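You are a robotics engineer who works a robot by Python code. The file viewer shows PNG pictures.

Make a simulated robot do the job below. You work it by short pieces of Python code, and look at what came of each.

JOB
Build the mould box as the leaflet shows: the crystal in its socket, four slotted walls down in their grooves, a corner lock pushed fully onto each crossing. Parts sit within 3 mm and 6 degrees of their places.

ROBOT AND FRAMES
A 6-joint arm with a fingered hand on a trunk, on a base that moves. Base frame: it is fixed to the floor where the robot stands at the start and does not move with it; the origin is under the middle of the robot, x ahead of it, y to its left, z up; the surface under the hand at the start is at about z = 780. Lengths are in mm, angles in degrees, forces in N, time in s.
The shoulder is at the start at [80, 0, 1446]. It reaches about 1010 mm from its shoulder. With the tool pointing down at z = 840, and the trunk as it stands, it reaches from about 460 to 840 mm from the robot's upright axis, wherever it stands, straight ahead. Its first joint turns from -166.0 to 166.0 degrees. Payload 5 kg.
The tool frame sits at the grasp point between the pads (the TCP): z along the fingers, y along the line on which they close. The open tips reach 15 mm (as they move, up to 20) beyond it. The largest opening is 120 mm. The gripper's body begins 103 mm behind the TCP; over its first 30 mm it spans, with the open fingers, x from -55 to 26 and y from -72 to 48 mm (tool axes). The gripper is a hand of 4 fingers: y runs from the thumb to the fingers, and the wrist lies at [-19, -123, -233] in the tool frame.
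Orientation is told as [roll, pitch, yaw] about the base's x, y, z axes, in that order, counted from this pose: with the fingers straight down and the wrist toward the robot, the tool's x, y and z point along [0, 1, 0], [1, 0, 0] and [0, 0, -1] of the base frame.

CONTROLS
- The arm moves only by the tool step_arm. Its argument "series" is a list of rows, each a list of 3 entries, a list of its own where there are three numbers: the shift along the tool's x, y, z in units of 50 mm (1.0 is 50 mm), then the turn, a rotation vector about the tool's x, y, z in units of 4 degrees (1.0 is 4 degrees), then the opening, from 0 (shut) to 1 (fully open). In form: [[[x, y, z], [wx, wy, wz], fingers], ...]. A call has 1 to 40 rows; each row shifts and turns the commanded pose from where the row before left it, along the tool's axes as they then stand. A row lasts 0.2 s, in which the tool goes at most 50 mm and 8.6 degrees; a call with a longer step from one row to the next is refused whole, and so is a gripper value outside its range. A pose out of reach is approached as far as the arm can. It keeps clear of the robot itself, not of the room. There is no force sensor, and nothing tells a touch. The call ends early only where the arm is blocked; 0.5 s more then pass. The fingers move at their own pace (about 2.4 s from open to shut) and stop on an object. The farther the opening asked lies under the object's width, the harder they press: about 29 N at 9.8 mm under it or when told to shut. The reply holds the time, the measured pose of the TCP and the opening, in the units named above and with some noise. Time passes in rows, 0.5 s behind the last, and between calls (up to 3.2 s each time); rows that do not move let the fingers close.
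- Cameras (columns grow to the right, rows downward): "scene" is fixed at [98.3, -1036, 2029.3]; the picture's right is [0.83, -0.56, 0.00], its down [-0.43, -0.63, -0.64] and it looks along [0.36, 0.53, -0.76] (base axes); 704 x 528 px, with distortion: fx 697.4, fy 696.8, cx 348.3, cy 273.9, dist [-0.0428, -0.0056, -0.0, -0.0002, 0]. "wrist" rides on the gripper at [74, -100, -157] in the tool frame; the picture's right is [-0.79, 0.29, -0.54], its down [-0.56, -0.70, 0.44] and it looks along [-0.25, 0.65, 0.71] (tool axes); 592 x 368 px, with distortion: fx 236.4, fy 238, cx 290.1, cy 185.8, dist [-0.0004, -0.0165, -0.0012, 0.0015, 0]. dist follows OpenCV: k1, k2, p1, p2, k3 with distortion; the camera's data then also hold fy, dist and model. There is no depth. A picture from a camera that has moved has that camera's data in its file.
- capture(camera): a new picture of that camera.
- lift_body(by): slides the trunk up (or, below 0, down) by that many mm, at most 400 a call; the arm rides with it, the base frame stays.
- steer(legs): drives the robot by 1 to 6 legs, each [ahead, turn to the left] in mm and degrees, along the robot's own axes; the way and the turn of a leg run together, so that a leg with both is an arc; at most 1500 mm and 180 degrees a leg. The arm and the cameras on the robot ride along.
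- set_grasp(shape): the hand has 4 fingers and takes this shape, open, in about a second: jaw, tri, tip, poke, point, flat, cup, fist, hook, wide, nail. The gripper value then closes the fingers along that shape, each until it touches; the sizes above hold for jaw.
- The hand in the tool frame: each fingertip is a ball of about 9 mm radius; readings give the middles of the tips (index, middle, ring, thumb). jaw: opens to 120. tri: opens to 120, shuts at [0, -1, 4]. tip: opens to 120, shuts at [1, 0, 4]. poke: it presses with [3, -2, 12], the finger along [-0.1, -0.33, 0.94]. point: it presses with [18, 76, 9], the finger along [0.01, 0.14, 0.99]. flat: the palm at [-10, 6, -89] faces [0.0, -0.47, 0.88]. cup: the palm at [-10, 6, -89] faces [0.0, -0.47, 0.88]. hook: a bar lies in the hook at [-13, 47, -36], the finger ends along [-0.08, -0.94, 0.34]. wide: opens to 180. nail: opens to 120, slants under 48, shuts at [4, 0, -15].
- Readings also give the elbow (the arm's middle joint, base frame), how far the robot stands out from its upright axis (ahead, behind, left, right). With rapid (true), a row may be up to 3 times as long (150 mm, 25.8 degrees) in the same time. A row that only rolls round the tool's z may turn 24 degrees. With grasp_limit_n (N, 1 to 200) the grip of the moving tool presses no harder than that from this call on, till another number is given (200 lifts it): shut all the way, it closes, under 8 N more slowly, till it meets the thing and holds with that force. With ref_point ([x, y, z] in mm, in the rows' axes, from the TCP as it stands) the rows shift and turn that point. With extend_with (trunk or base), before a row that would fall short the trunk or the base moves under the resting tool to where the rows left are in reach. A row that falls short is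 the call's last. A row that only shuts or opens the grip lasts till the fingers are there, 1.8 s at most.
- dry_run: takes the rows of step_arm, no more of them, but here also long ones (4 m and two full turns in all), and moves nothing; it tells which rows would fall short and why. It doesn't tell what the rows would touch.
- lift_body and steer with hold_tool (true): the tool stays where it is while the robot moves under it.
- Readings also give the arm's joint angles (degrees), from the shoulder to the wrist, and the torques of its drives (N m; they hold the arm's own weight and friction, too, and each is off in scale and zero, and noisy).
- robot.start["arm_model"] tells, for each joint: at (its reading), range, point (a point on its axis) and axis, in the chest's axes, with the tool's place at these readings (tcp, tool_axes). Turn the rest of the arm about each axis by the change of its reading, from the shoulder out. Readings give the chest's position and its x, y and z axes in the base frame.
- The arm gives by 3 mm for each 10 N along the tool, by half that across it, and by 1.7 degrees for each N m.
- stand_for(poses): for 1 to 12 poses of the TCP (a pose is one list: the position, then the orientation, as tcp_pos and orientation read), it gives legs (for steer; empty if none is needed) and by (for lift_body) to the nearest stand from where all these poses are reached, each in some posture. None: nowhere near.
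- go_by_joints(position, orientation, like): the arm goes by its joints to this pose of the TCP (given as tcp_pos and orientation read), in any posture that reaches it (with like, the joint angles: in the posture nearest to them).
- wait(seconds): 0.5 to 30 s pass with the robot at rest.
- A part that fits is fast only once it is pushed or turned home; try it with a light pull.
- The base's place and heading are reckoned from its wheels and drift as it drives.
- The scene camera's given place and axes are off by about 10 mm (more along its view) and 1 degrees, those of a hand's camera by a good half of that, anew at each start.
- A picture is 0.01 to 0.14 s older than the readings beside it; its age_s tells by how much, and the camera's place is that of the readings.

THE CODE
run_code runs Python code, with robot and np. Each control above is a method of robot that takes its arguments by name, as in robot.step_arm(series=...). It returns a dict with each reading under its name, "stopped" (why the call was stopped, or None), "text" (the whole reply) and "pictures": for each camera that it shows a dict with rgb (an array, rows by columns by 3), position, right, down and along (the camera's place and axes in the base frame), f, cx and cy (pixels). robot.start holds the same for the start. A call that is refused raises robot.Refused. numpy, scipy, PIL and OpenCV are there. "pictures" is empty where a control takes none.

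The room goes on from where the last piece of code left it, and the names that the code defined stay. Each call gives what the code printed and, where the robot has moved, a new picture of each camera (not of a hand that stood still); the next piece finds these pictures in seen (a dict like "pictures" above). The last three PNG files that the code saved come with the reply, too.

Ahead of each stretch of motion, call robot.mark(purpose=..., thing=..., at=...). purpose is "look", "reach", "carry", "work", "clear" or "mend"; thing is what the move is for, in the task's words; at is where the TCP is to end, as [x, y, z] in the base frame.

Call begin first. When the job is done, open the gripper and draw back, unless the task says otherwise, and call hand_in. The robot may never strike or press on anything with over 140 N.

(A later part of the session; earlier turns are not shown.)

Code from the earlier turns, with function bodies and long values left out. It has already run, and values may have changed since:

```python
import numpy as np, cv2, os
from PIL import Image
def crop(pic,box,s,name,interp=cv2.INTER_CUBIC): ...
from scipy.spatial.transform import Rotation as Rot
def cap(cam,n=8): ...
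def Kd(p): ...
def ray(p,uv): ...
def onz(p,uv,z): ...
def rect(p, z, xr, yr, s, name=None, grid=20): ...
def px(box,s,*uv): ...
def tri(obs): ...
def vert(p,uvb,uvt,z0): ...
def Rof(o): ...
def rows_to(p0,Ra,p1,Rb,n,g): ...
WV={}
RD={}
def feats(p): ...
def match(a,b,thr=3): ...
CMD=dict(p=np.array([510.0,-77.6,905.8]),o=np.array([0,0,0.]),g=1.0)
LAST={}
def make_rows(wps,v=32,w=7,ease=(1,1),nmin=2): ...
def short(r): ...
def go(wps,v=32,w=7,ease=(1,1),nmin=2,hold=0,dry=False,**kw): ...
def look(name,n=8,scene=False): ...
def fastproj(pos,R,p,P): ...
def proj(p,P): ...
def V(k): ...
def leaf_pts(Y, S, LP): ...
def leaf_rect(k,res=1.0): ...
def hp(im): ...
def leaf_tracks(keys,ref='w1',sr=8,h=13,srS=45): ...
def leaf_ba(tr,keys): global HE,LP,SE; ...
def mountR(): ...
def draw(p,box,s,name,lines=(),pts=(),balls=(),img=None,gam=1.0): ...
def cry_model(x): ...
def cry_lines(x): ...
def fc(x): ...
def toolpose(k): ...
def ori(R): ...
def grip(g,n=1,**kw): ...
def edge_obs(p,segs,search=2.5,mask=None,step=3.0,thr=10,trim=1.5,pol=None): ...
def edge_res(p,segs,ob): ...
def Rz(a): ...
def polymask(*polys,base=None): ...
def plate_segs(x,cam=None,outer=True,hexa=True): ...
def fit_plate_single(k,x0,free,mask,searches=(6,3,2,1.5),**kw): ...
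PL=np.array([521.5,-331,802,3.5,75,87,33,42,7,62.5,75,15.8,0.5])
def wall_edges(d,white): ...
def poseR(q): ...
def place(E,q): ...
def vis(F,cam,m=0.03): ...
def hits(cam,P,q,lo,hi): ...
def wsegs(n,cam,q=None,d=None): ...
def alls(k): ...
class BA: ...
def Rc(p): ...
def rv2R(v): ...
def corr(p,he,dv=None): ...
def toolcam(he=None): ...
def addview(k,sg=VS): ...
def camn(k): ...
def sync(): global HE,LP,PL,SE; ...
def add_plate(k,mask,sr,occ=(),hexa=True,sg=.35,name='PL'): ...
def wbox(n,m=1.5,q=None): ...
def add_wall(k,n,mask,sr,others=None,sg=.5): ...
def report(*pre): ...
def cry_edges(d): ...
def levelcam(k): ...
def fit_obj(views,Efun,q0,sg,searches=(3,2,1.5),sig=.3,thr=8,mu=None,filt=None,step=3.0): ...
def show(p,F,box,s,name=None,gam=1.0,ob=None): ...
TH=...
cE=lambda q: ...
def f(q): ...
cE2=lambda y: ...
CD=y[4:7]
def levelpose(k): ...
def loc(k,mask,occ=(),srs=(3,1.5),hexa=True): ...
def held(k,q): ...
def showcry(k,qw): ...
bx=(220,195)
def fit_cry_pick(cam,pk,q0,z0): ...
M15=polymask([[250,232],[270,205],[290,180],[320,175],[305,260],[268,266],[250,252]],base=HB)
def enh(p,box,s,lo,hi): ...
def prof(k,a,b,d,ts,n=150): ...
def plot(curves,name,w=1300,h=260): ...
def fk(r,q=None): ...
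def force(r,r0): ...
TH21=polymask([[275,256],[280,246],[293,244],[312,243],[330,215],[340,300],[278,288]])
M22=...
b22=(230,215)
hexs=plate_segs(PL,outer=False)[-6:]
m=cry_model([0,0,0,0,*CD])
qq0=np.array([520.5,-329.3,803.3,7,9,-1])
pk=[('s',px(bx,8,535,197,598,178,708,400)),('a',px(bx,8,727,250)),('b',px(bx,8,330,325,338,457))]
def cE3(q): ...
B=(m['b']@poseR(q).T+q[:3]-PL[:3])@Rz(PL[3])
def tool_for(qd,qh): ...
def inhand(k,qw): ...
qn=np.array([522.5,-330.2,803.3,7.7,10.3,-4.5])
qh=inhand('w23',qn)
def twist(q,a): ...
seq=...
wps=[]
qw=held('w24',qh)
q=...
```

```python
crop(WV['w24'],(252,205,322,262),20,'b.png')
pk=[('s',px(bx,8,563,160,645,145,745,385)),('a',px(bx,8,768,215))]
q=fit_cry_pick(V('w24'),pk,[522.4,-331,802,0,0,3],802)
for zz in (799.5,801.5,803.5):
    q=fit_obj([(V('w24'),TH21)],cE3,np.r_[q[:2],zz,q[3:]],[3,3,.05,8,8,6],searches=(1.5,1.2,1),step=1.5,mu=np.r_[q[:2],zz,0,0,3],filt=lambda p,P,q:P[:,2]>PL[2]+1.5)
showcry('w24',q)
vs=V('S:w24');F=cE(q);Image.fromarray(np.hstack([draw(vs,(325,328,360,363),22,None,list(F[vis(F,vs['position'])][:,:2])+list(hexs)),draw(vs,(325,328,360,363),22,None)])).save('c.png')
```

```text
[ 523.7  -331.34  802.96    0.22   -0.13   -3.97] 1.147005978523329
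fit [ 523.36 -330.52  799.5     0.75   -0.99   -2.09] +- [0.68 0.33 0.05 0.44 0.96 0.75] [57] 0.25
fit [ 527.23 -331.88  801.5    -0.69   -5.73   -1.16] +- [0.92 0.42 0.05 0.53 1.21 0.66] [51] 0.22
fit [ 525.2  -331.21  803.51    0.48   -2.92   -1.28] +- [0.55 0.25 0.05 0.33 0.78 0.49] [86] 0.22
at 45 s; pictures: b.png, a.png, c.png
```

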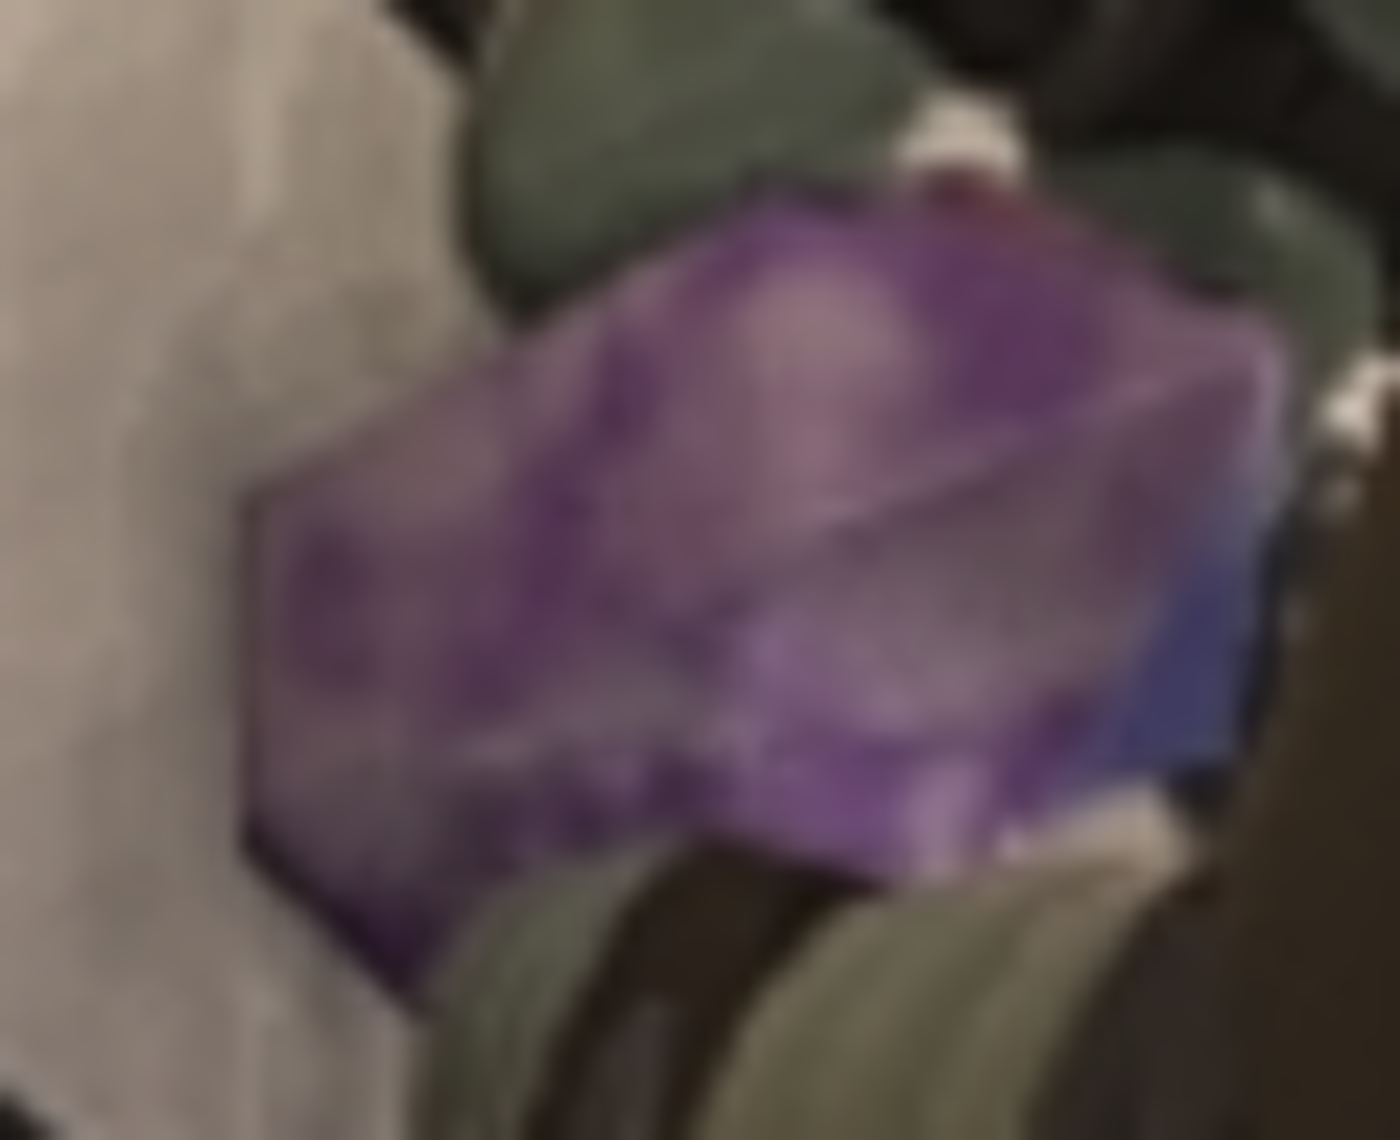

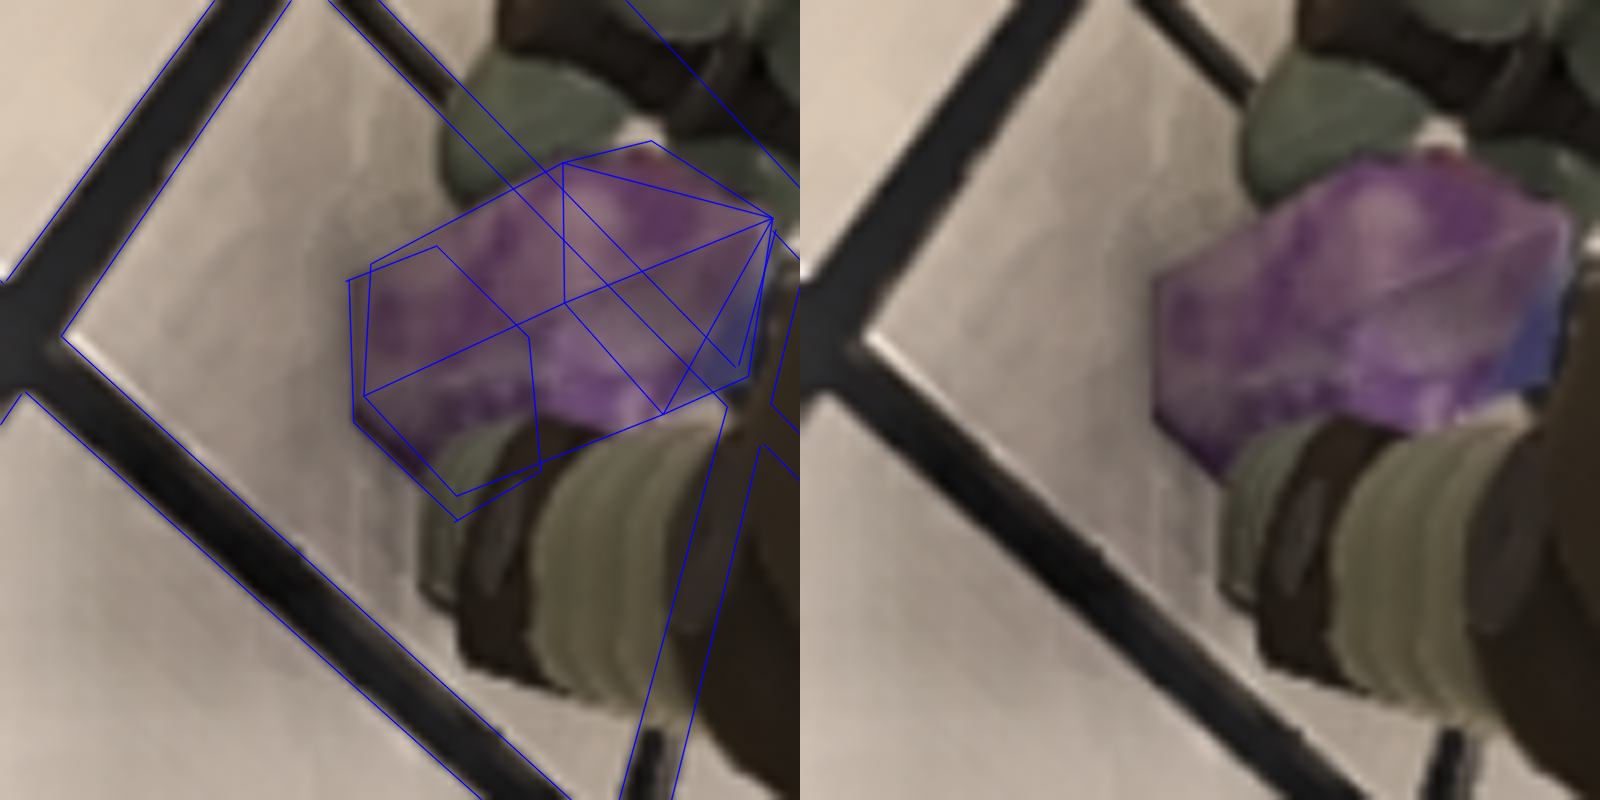

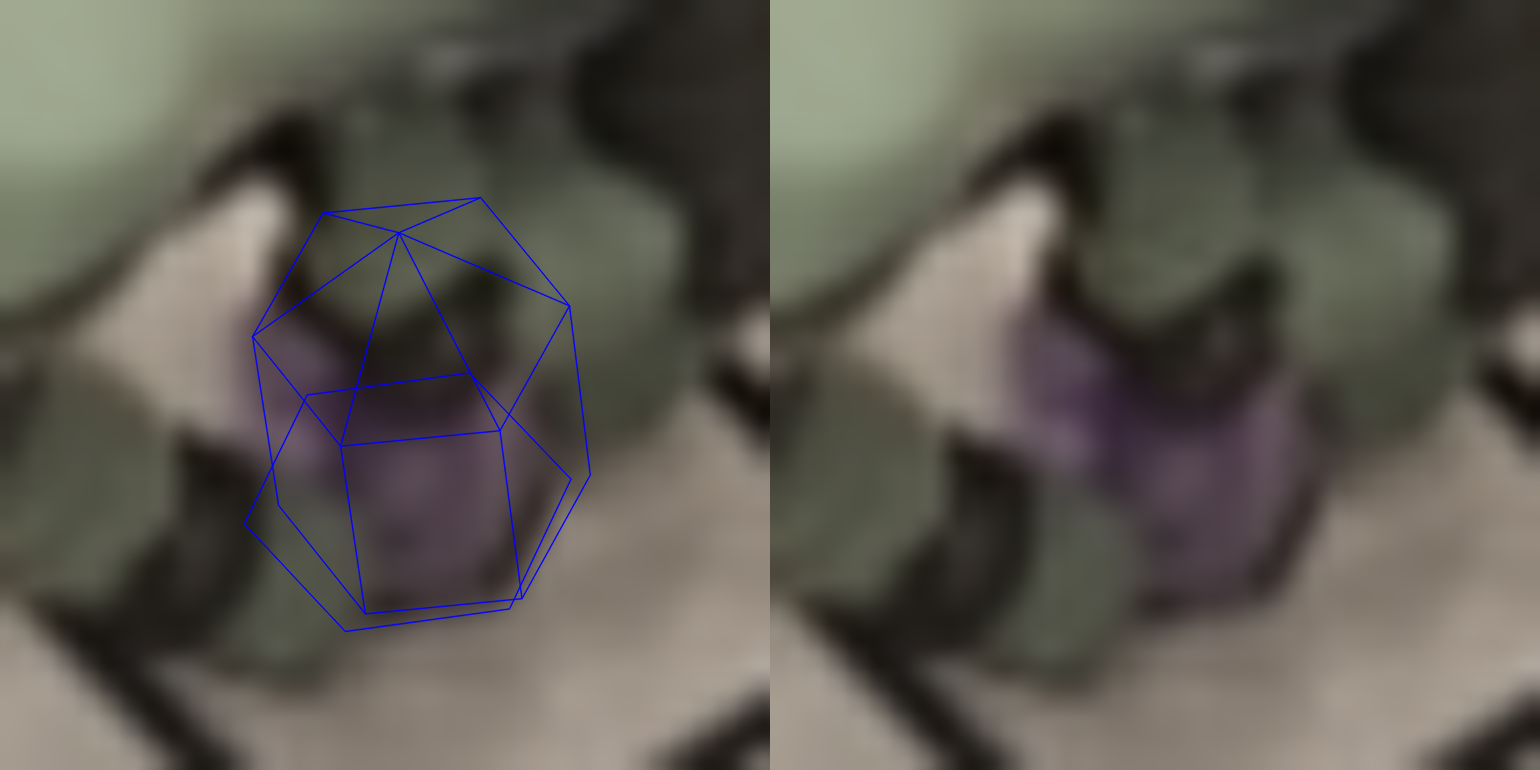

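```python
c=CMD['p'].copy();o=CMD['o'].copy()
go([(c+[0,-.7,3.2],o,0)],v=4,ease=(0,0),nmin=1,grasp_limit_n=4)
grip(0.34)
go([((520.5,-331.5,838),o*[.8,.8,.9],0.34),((522.4,-331.2,868),3.0,0.34)],v=14,w=5)
look('w25',n=10,scene=True)
loc('w25',M22)
def showfree(k,q,box=(235,210,305,280)):
    F=cE(q);v=V(k);vs=V('S:'+k);hexs=list(plate_segs(PL,outer=False)[-6:])
    a=draw(v,box,11,None,list(F[vis(F,v['position'])][:,:2])+hexs);b=draw(vs,(325,328,360,363),22,None,list(F[vis(F,vs['position'])][:,:2])+hexs)
    Image.fromarray(np.vstack([np.hstack([a,b]),np.hstack([draw(v,box,11,None),draw(vs,(325,328,360,363),22,None)])])).save('a.png')
showfree('w25',np.r_[PL[:3],0,0,PL[3]],(230,215,300,285))
```

```text
cmd [ 520.16 -331.71  821.93] [-9.23 -9.08 11.78] | t 46.0 tcp [518.0, -331.2, 823.8] ori [-9.2, -9.1, 11.8] w 19.4 tips [[12.5, 19.1, 5.5], [-11.1, 16.5, 3.5], [-32.6, -4.5, -77.3], [-0.4, -20.2, 4.0]] stopped None
t 47.6 tcp [520.3, -332.5, 821.9] ori [-9.3, -9.0, 11.7] w 40.1 tips [[10.8, 28.7, 4.7], [-10.9, 29.3, 3.8], [-33.2, -7.7, -66.0], [0.3, -30.9, 3.6]] stopped None
cmd [ 522.4 -331.2  868. ] [0. 0. 3.] | t 49.1 tcp [521.0, -331.2, 869.2] ori [-0.2, -0.2, 3.0] w 41.1 tips [[10.8, 28.7, 4.7], [-10.9, 29.3, 3.8], [-33.2, -7.7, -66.0], [0.3, -30.9, 3.6]] stopped None
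w25 tool [ 521.63 -332.79  869.28] [-0.14 -0.    3.03] cmd [ 522.4 -331.2  868. ] [0. 0. 3.] dv [-0.18  0.12 -0.   -0.   -0.05  0.08]
at 49 s; pictures: scene, wrist, a.png
```

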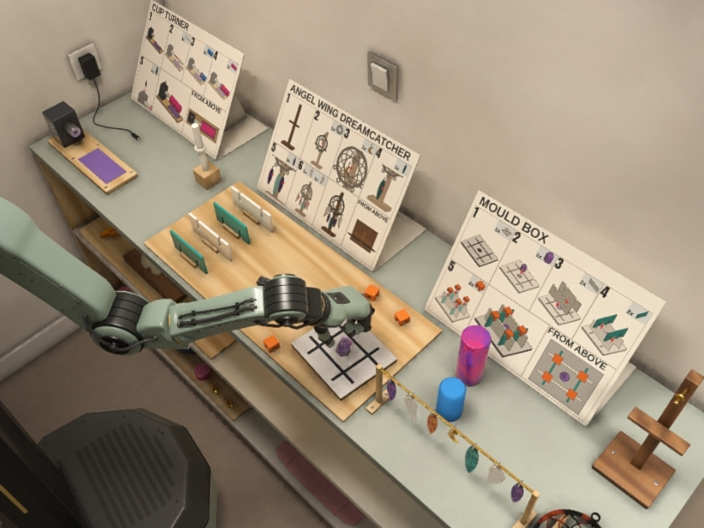

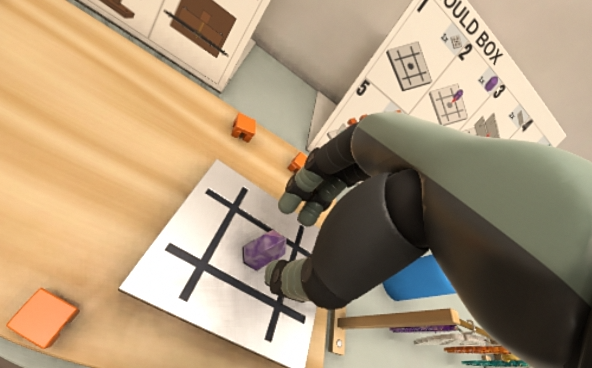

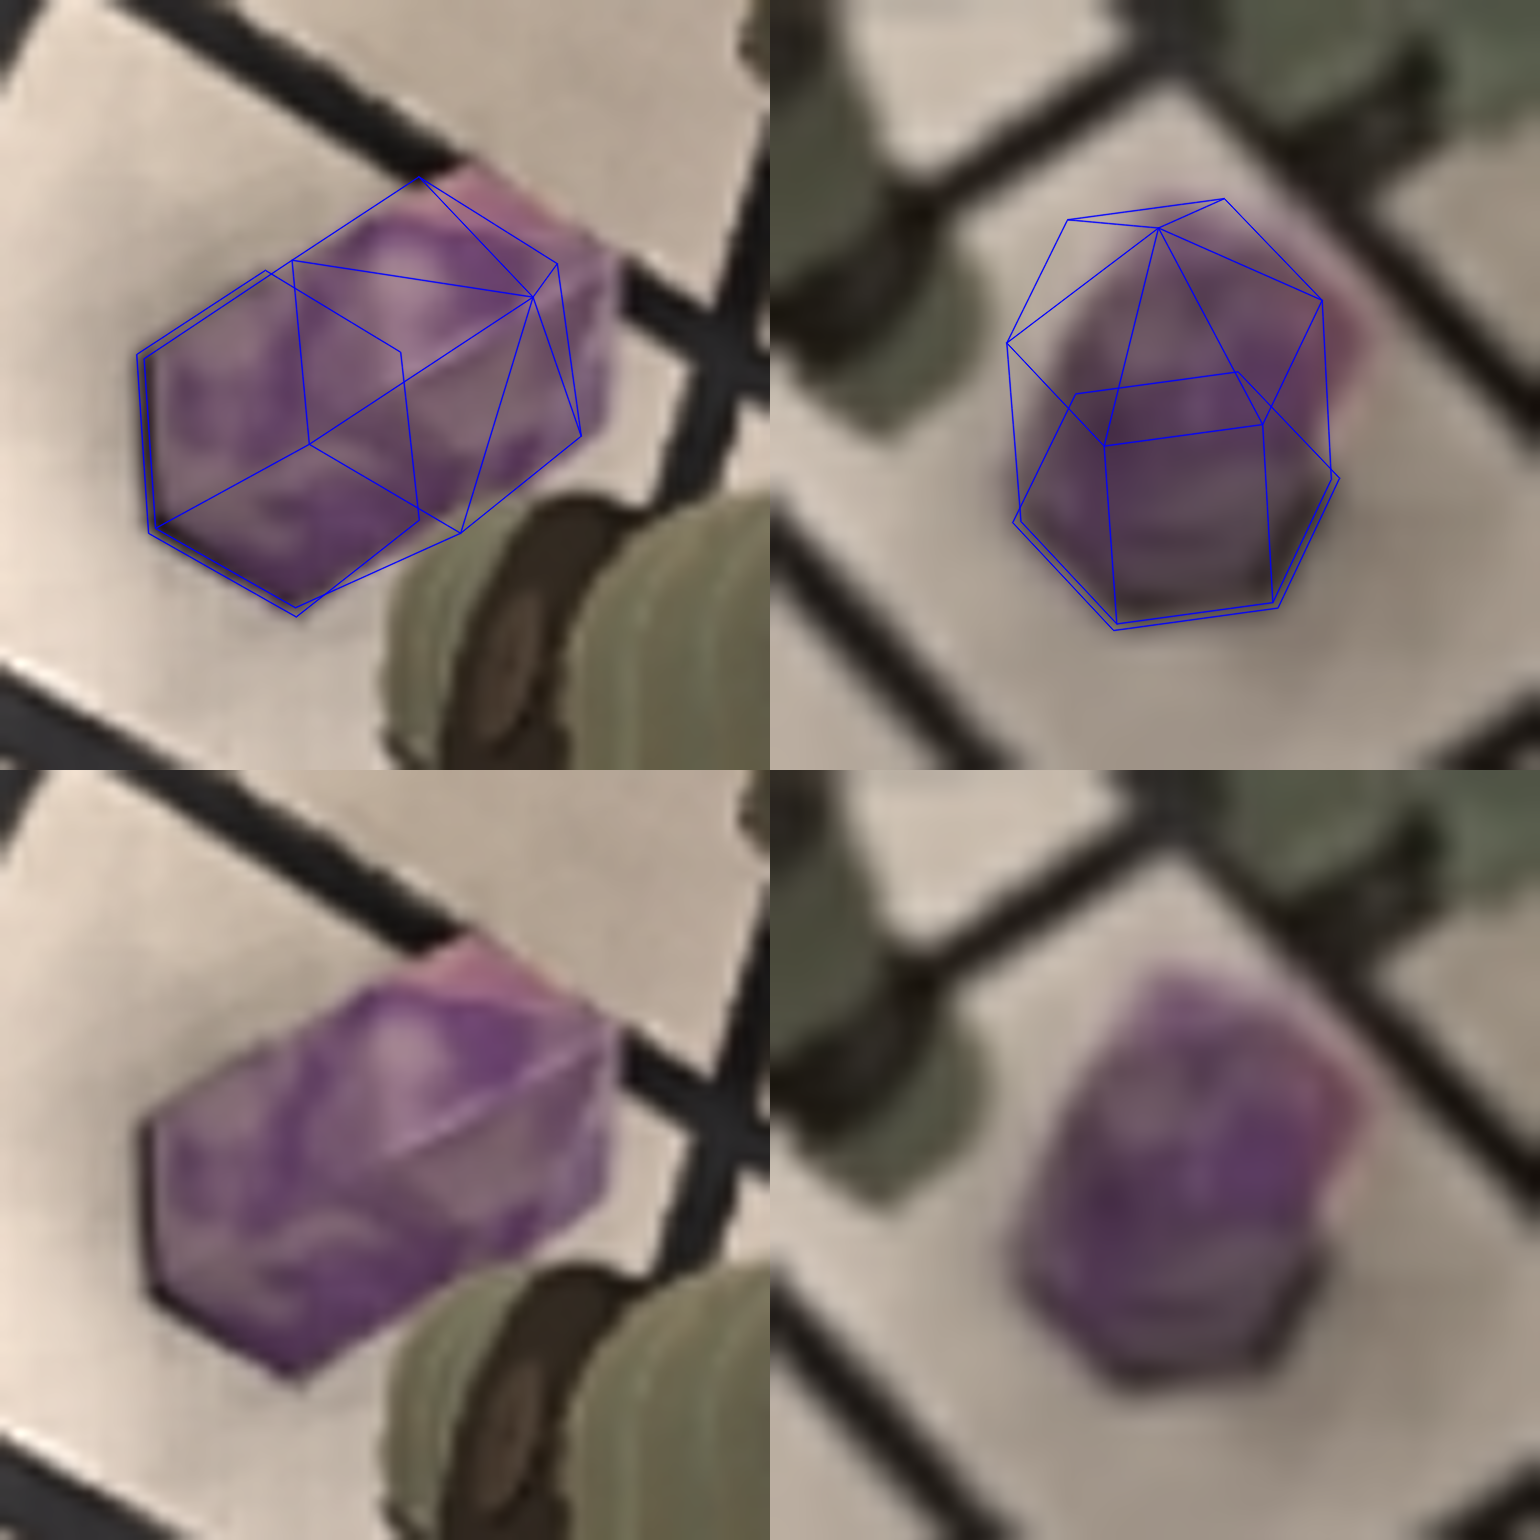

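```python
pk=[('s',px(b22,11,380,215,475,160,608,425,375,395)),('a',px(b22,11,615,255))]
q=fit_cry_pick(V('w25'),pk,[521,-330,802,8,12,0],802.5)
TH25=polymask([[263,275],[266,264],[280,258],[312,258],[340,300],[262,300]])
qq=fit_obj([(V('w25'),TH25),(V('S:w25'),None)],cE3,q,[3,3,3,5,5,5],searches=(1.5,1.2,1.),step=1.5,filt=lambda p,P,q:P[:,2]>PL[2]+1.5)
showfree('w25',qq,(230,215,300,285))
for Q in(q,qq):
    B=(m['b']@poseR(Q).T+Q[:3]-PL[:3])@Rz(PL[3]);print(B, np.hypot(B[:,0],B[:,1]),np.degrees(np.arctan2(B[:,1],B[:,0])))
```

```text
[ 523.53 -330.46  802.55    8.18    9.29   -1.2 ] 4.286122860896938
fit [ 521.58 -328.92  805.28    9.97   10.26    1.59] +- [0.33 0.23 0.2  0.43 0.57 0.49] [107, 37] 0.26
[[ 14.82   6.74  -2.23]
 [  2.67  15.07   0.93]
 [-10.88   8.56   1.98]
 [-12.28  -6.3   -0.14]
 [ -0.13 -14.64  -3.3 ]
 [ 13.42  -8.12  -4.35]] [16.28 15.31 13.84 13.8  14.64 15.69] [  24.44   79.96  141.81 -152.84  -90.5   -31.18]
[[ 12.64   8.98   0.5 ]
 [  0.19  16.68   4.11]
 [-13.04   9.55   5.15]
 [-13.84  -5.28   2.59]
 [ -1.39 -12.98  -1.02]
 [ 11.84  -5.85  -2.06]] [15.5  16.68 16.16 14.81 13.06 13.21] [  35.4    89.34  143.8  -159.1   -96.12  -26.29]
at 49 s; pictures: a.png
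```

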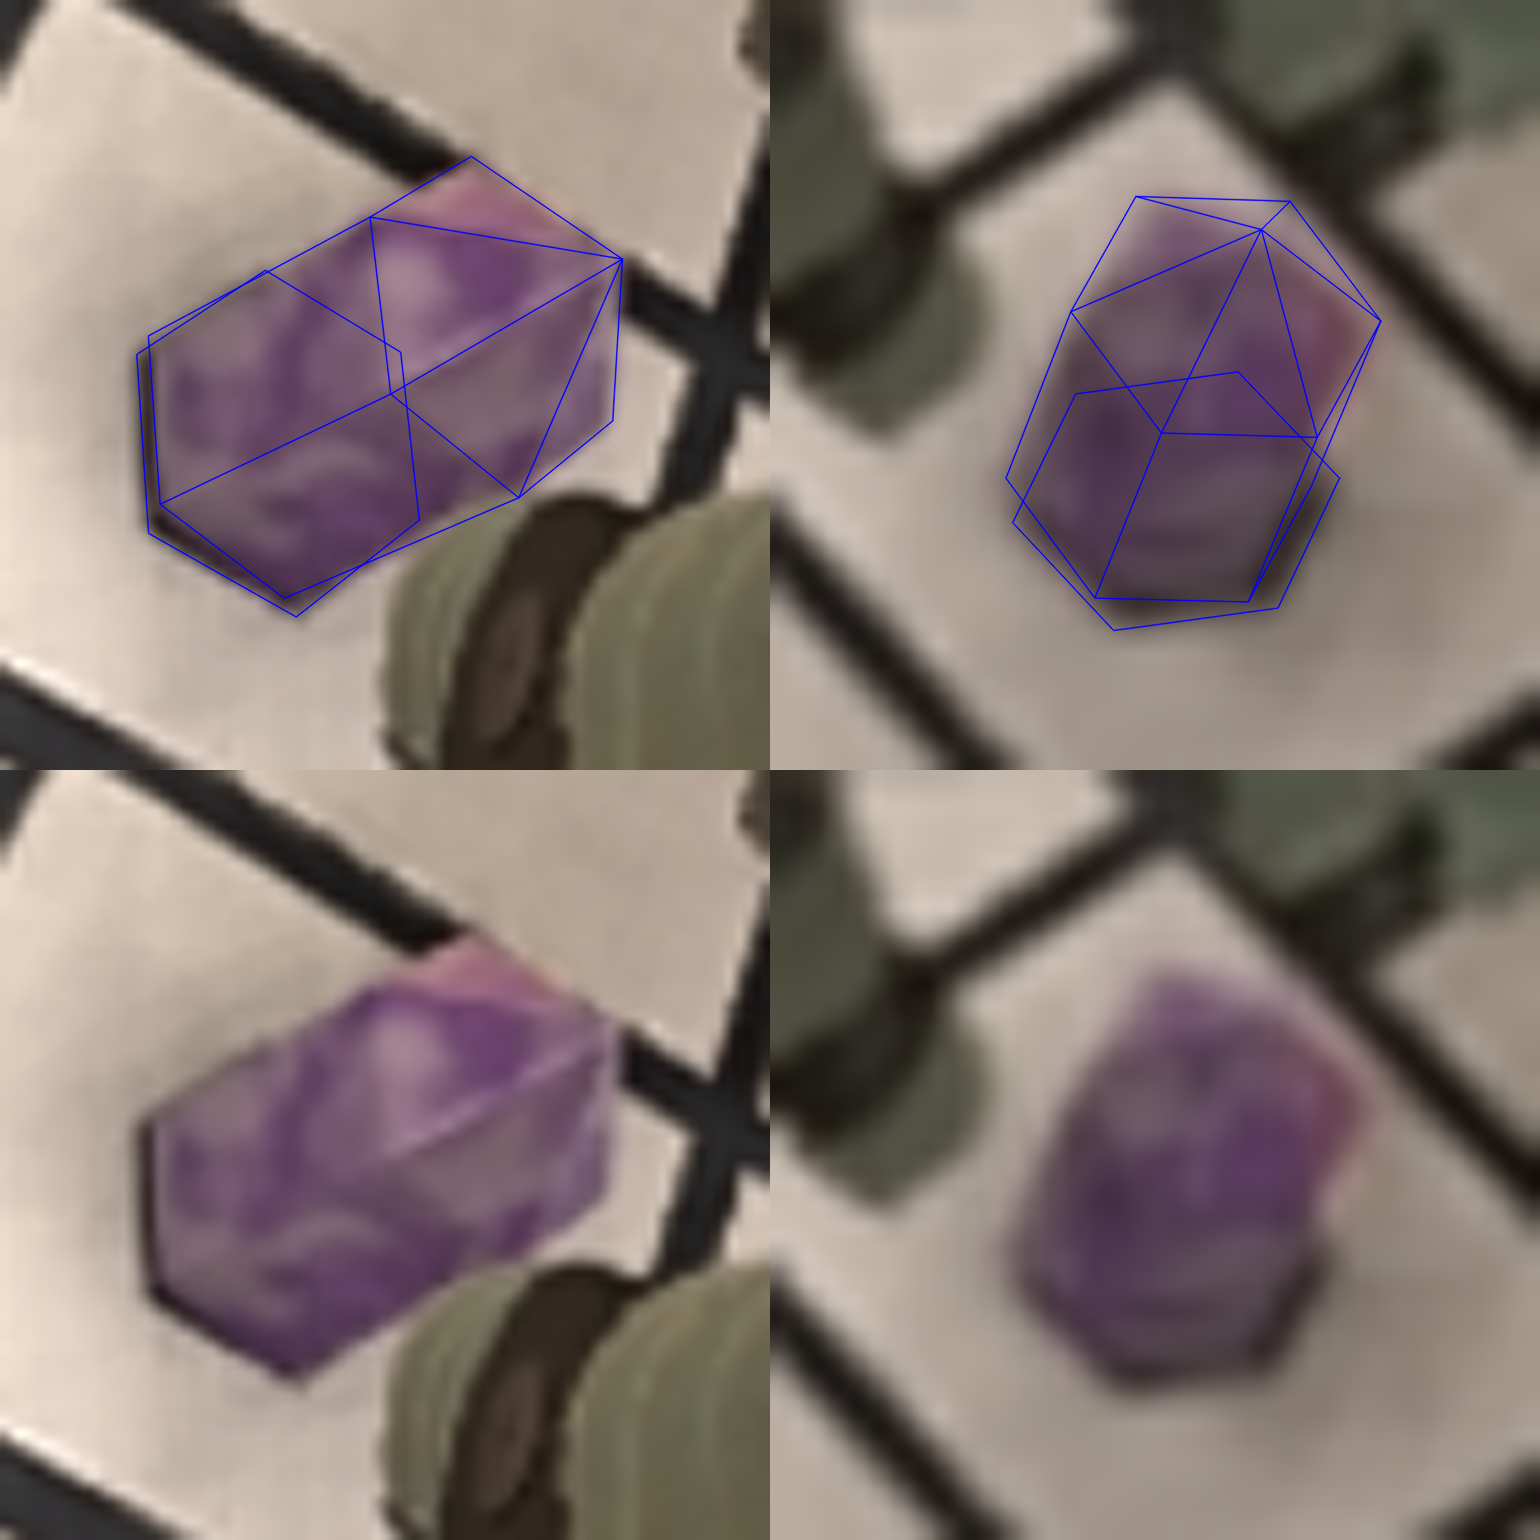

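```python
ap=qq[:3]+poseR(qq)@[0,0,CD[2]];ap2=q[:3]+poseR(q)@[0,0,CD[2]];print(ap,ap2)
ap=(ap+ap2)/2
robot.mark(purpose='work',thing='crystal',at=[522,-331,848])
go([((ap[0]+0.3,ap[1]+.5,864),3,0.0)],v=4,hold=2,grasp_limit_n=200)
look('w26',n=4);loc('w26',M22)
crop(WV['w26'],(230,190,330,290),9,'a.png')
```

```text
[ 529.89 -336.69  850.03] [ 530.76 -337.18  847.66]
cmd [ 530.63 -336.43  864.  ] [0. 0. 3.] | t 51.0 tcp [529.6, -335.7, 863.4] ori [-0.4, -0.1, 3.1] w 0.0 tips [[12.1, 5.1, 5.0], [-10.4, 6.0, 5.2], [-33.2, -7.7, -66.0], [-0.3, -9.2, 4.0]] stopped None
w26 tool [ 529.9  -336.62  864.07] [-0.27 -0.17  3.12] cmd [ 530.63 -336.43  864.  ] [0. 0. 3.] dv [ 0.48 -0.45 -0.7   0.01 -0.05  0.07]
at 51 s; pictures: scene, wrist, a.png
```

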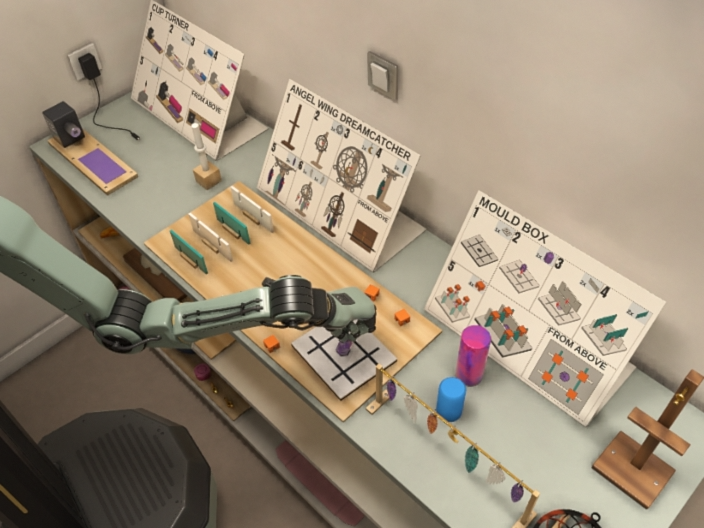

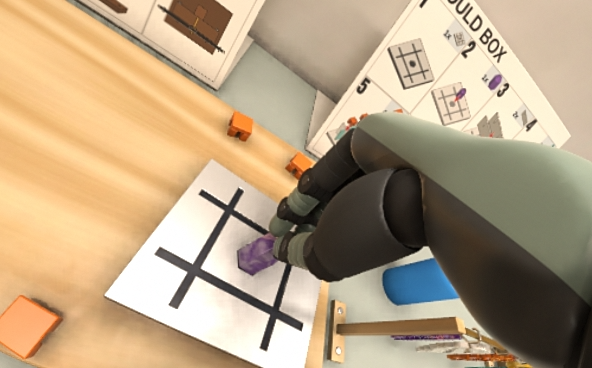

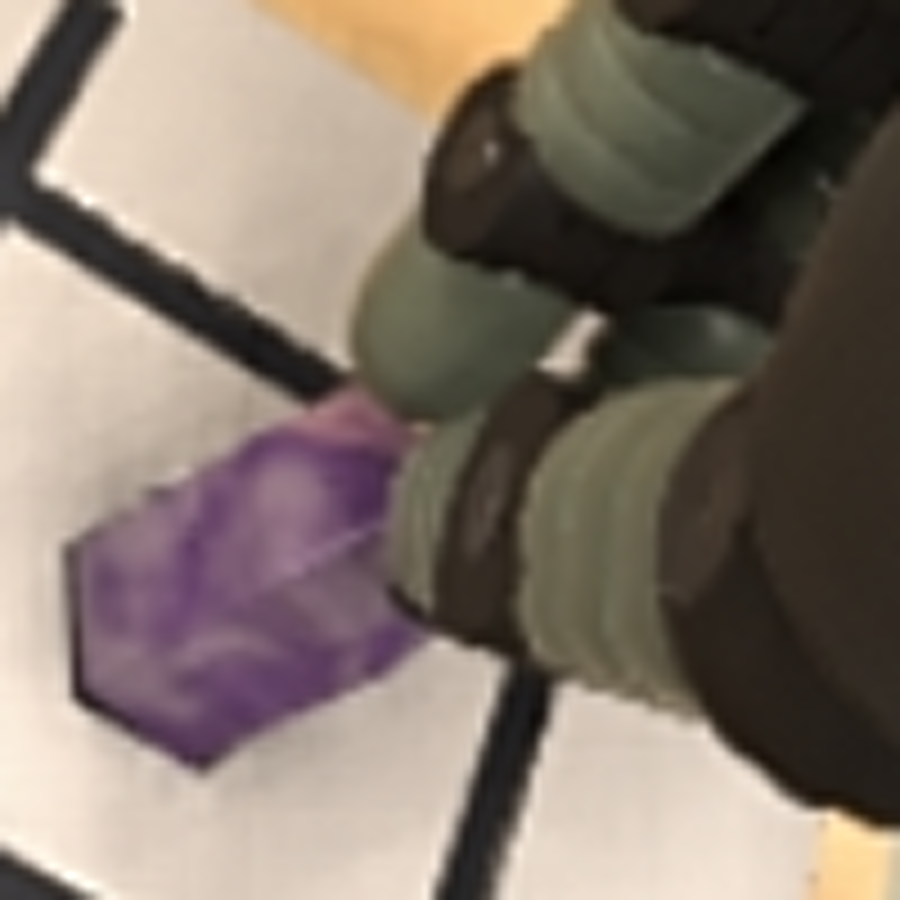

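```python
go([((528,-337.8,857),3,0),((527.8,-337.7,852.5),3,0),((519.8,-331.7,851),3,0),((519.6,-331.7,846),3,0)],v=3,ease=(1,0))
look('w27',n=3);loc('w27',M22);print(force(LAST['r'],RD['w26']))
go([((519.6,-331.7,831),3,0)],v=4,ease=(0,0))
look('w28',n=3);loc('w28',M22);print(force(LAST['r'],RD['w26']))
Image.fromarray(np.hstack([draw(V(k),(235,200,315,280),9,None,cry_lines([*PL[:3],PL[3],*CD])[1::4],gam=.8) for k in['w27','w28']])).save('a.png')
```

```text
cmd [ 519.6 -331.7  846. ] [0. 0. 3.] | t 53.7 tcp [519.6, -332.2, 852.0] ori [-0.3, -0.3, 3.1] w 0.0 tips [[12.6, 4.0, 5.1], [-11.7, 1.0, 3.7], [-32.9, -7.2, -75.2], [2.9, -2.5, 1.2]] stopped None
w27 tool [ 519.15 -332.68  852.03] [-0.2  -0.29  3.14] cmd [ 519.6 -331.7  846. ] [0. 0. 3.] dv [ 0.6   0.56 -0.34  0.05 -0.06 -0.  ]
[ 1.19 -0.39  9.69]
cmd [ 519.6 -331.7  831. ] [0. 0. 3.] | t 55.2 tcp [518.6, -329.5, 851.3] ori [-0.4, -0.8, 3.2] w 0.0 tips [[11.6, 5.7, 5.3], [-12.6, -0.9, 2.1], [-32.7, -6.5, -75.3], [0.8, -2.4, 1.2]] stopped None
w28 tool [ 518.48 -330.34  850.29] [-0.4  -0.76  3.06] cmd [ 519.6 -331.7  831. ] [0. 0. 3.] dv [-0.3  -0.1   0.72  0.   -0.03 -0.03]
[-6.01  4.65 32.87]
at 55 s; pictures: scene, wrist, a.png
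```

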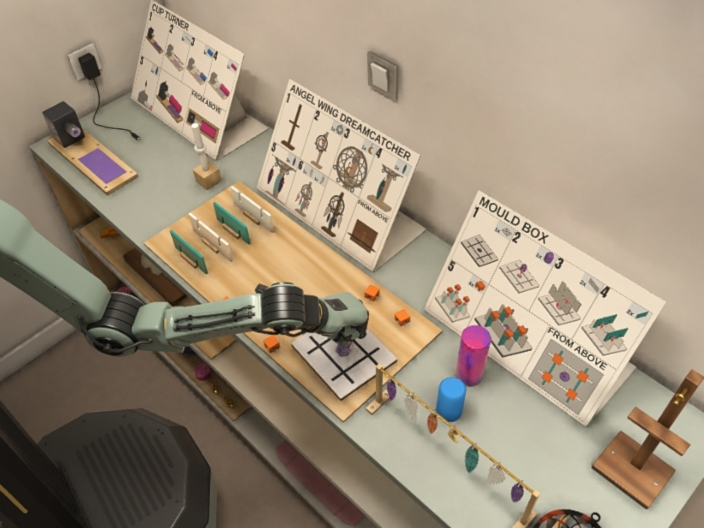

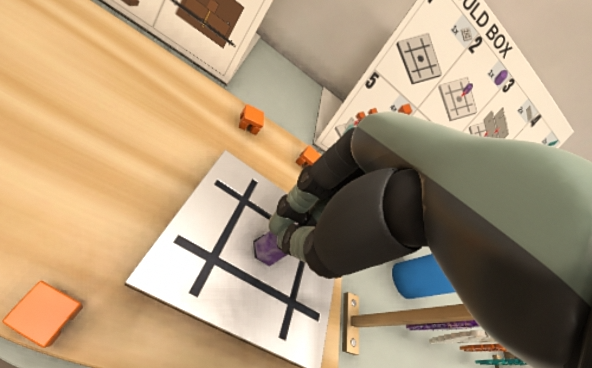

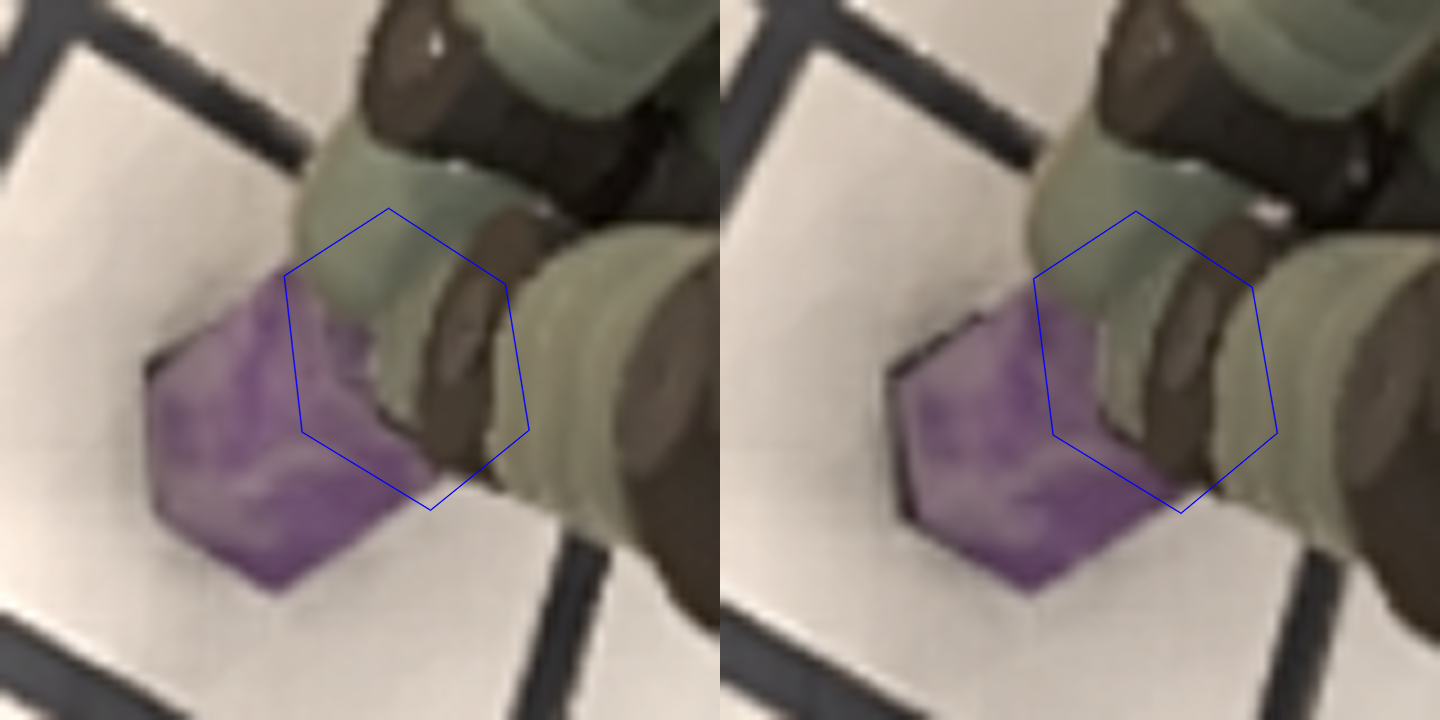

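```python
look('w29',n=12,scene=True);loc('w29',M22)
out=[]
for zz in (0,-4):
    F=cE(np.r_[PL[:2],PL[2]+zz,0,0,PL[3]]);v=V('w29');vs=V('S:w29')
    out.append(np.vstack([draw(v,(245,215,300,270),12,None,list(F[vis(F,v['position'])][:,:2]),gam=.8),draw(vs,(328,331,358,361),22,None,list(F[vis(F,vs['position'])][:,:2]),gam=.8)]))
out.append(np.vstack([draw(v,(245,215,300,270),12,None,gam=.8),draw(vs,(328,331,358,361),22,None,gam=.8)]))
Image.fromarray(np.hstack(out)).save('a.png')
```

```text
w29 tool [ 518.52 -330.35  850.2 ] [-0.4  -0.77  3.07] cmd [ 519.6 -331.7  831. ] [0. 0. 3.] dv [-0.28 -0.11  0.61 -0.   -0.04 -0.02]
at 55 s; pictures: a.png
```

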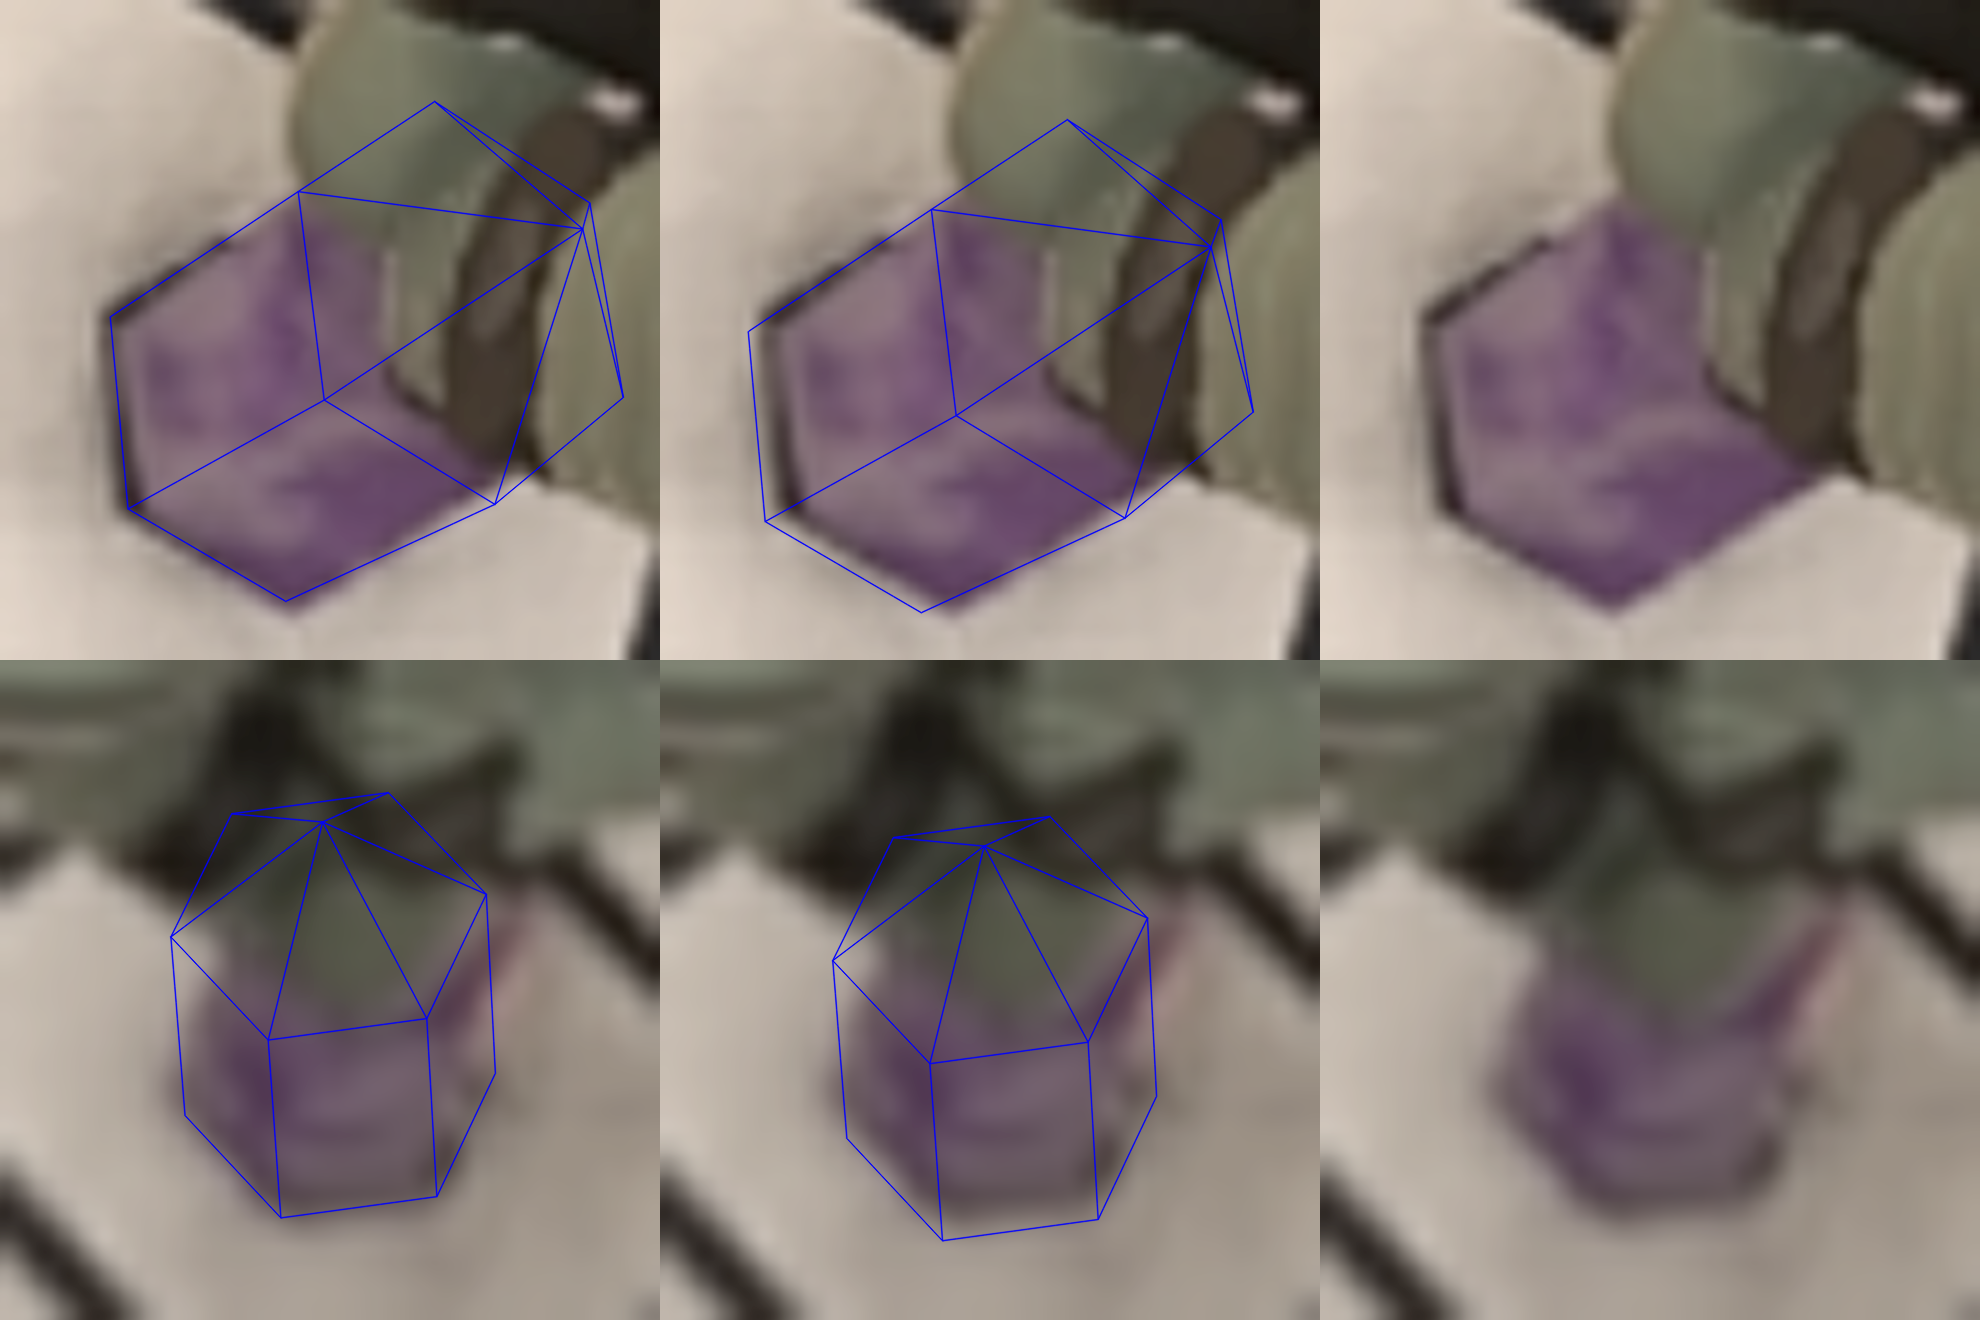

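```python
robot.mark(purpose='mend',thing='crystal',at=[520,-331,848])
go([((519.3,-331,852),3,0),((521,-331.3,863),3,0.03),((528.5,-332.5,866),3,0.07)],v=8,ease=(0,1),hold=2)
look('w30',n=10,scene=True);loc('w30',M22)
showfree('w30',np.r_[521,-330.6,803.7,2,13,0],(230,210,300,280))
```

```text
cmd [ 528.5 -332.5  866. ] [0. 0. 3.] | t 57.1 tcp [528.5, -333.3, 866.9] ori [0.0, 0.1, 3.1] w 8.2 tips [[10.8, 13.2, 5.0], [-10.6, 13.5, 4.5], [-33.0, -7.9, -66.5], [-0.8, -14.0, 3.0]] stopped None
w30 tool [ 528.7  -332.29  867.42] [-0.04  0.2   3.1 ] cmd [ 528.5 -332.5  866. ] [0. 0. 3.] dv [-0.43 -0.75  0.31 -0.02 -0.03  0.  ]
at 57 s; pictures: scene, wrist, a.png
```

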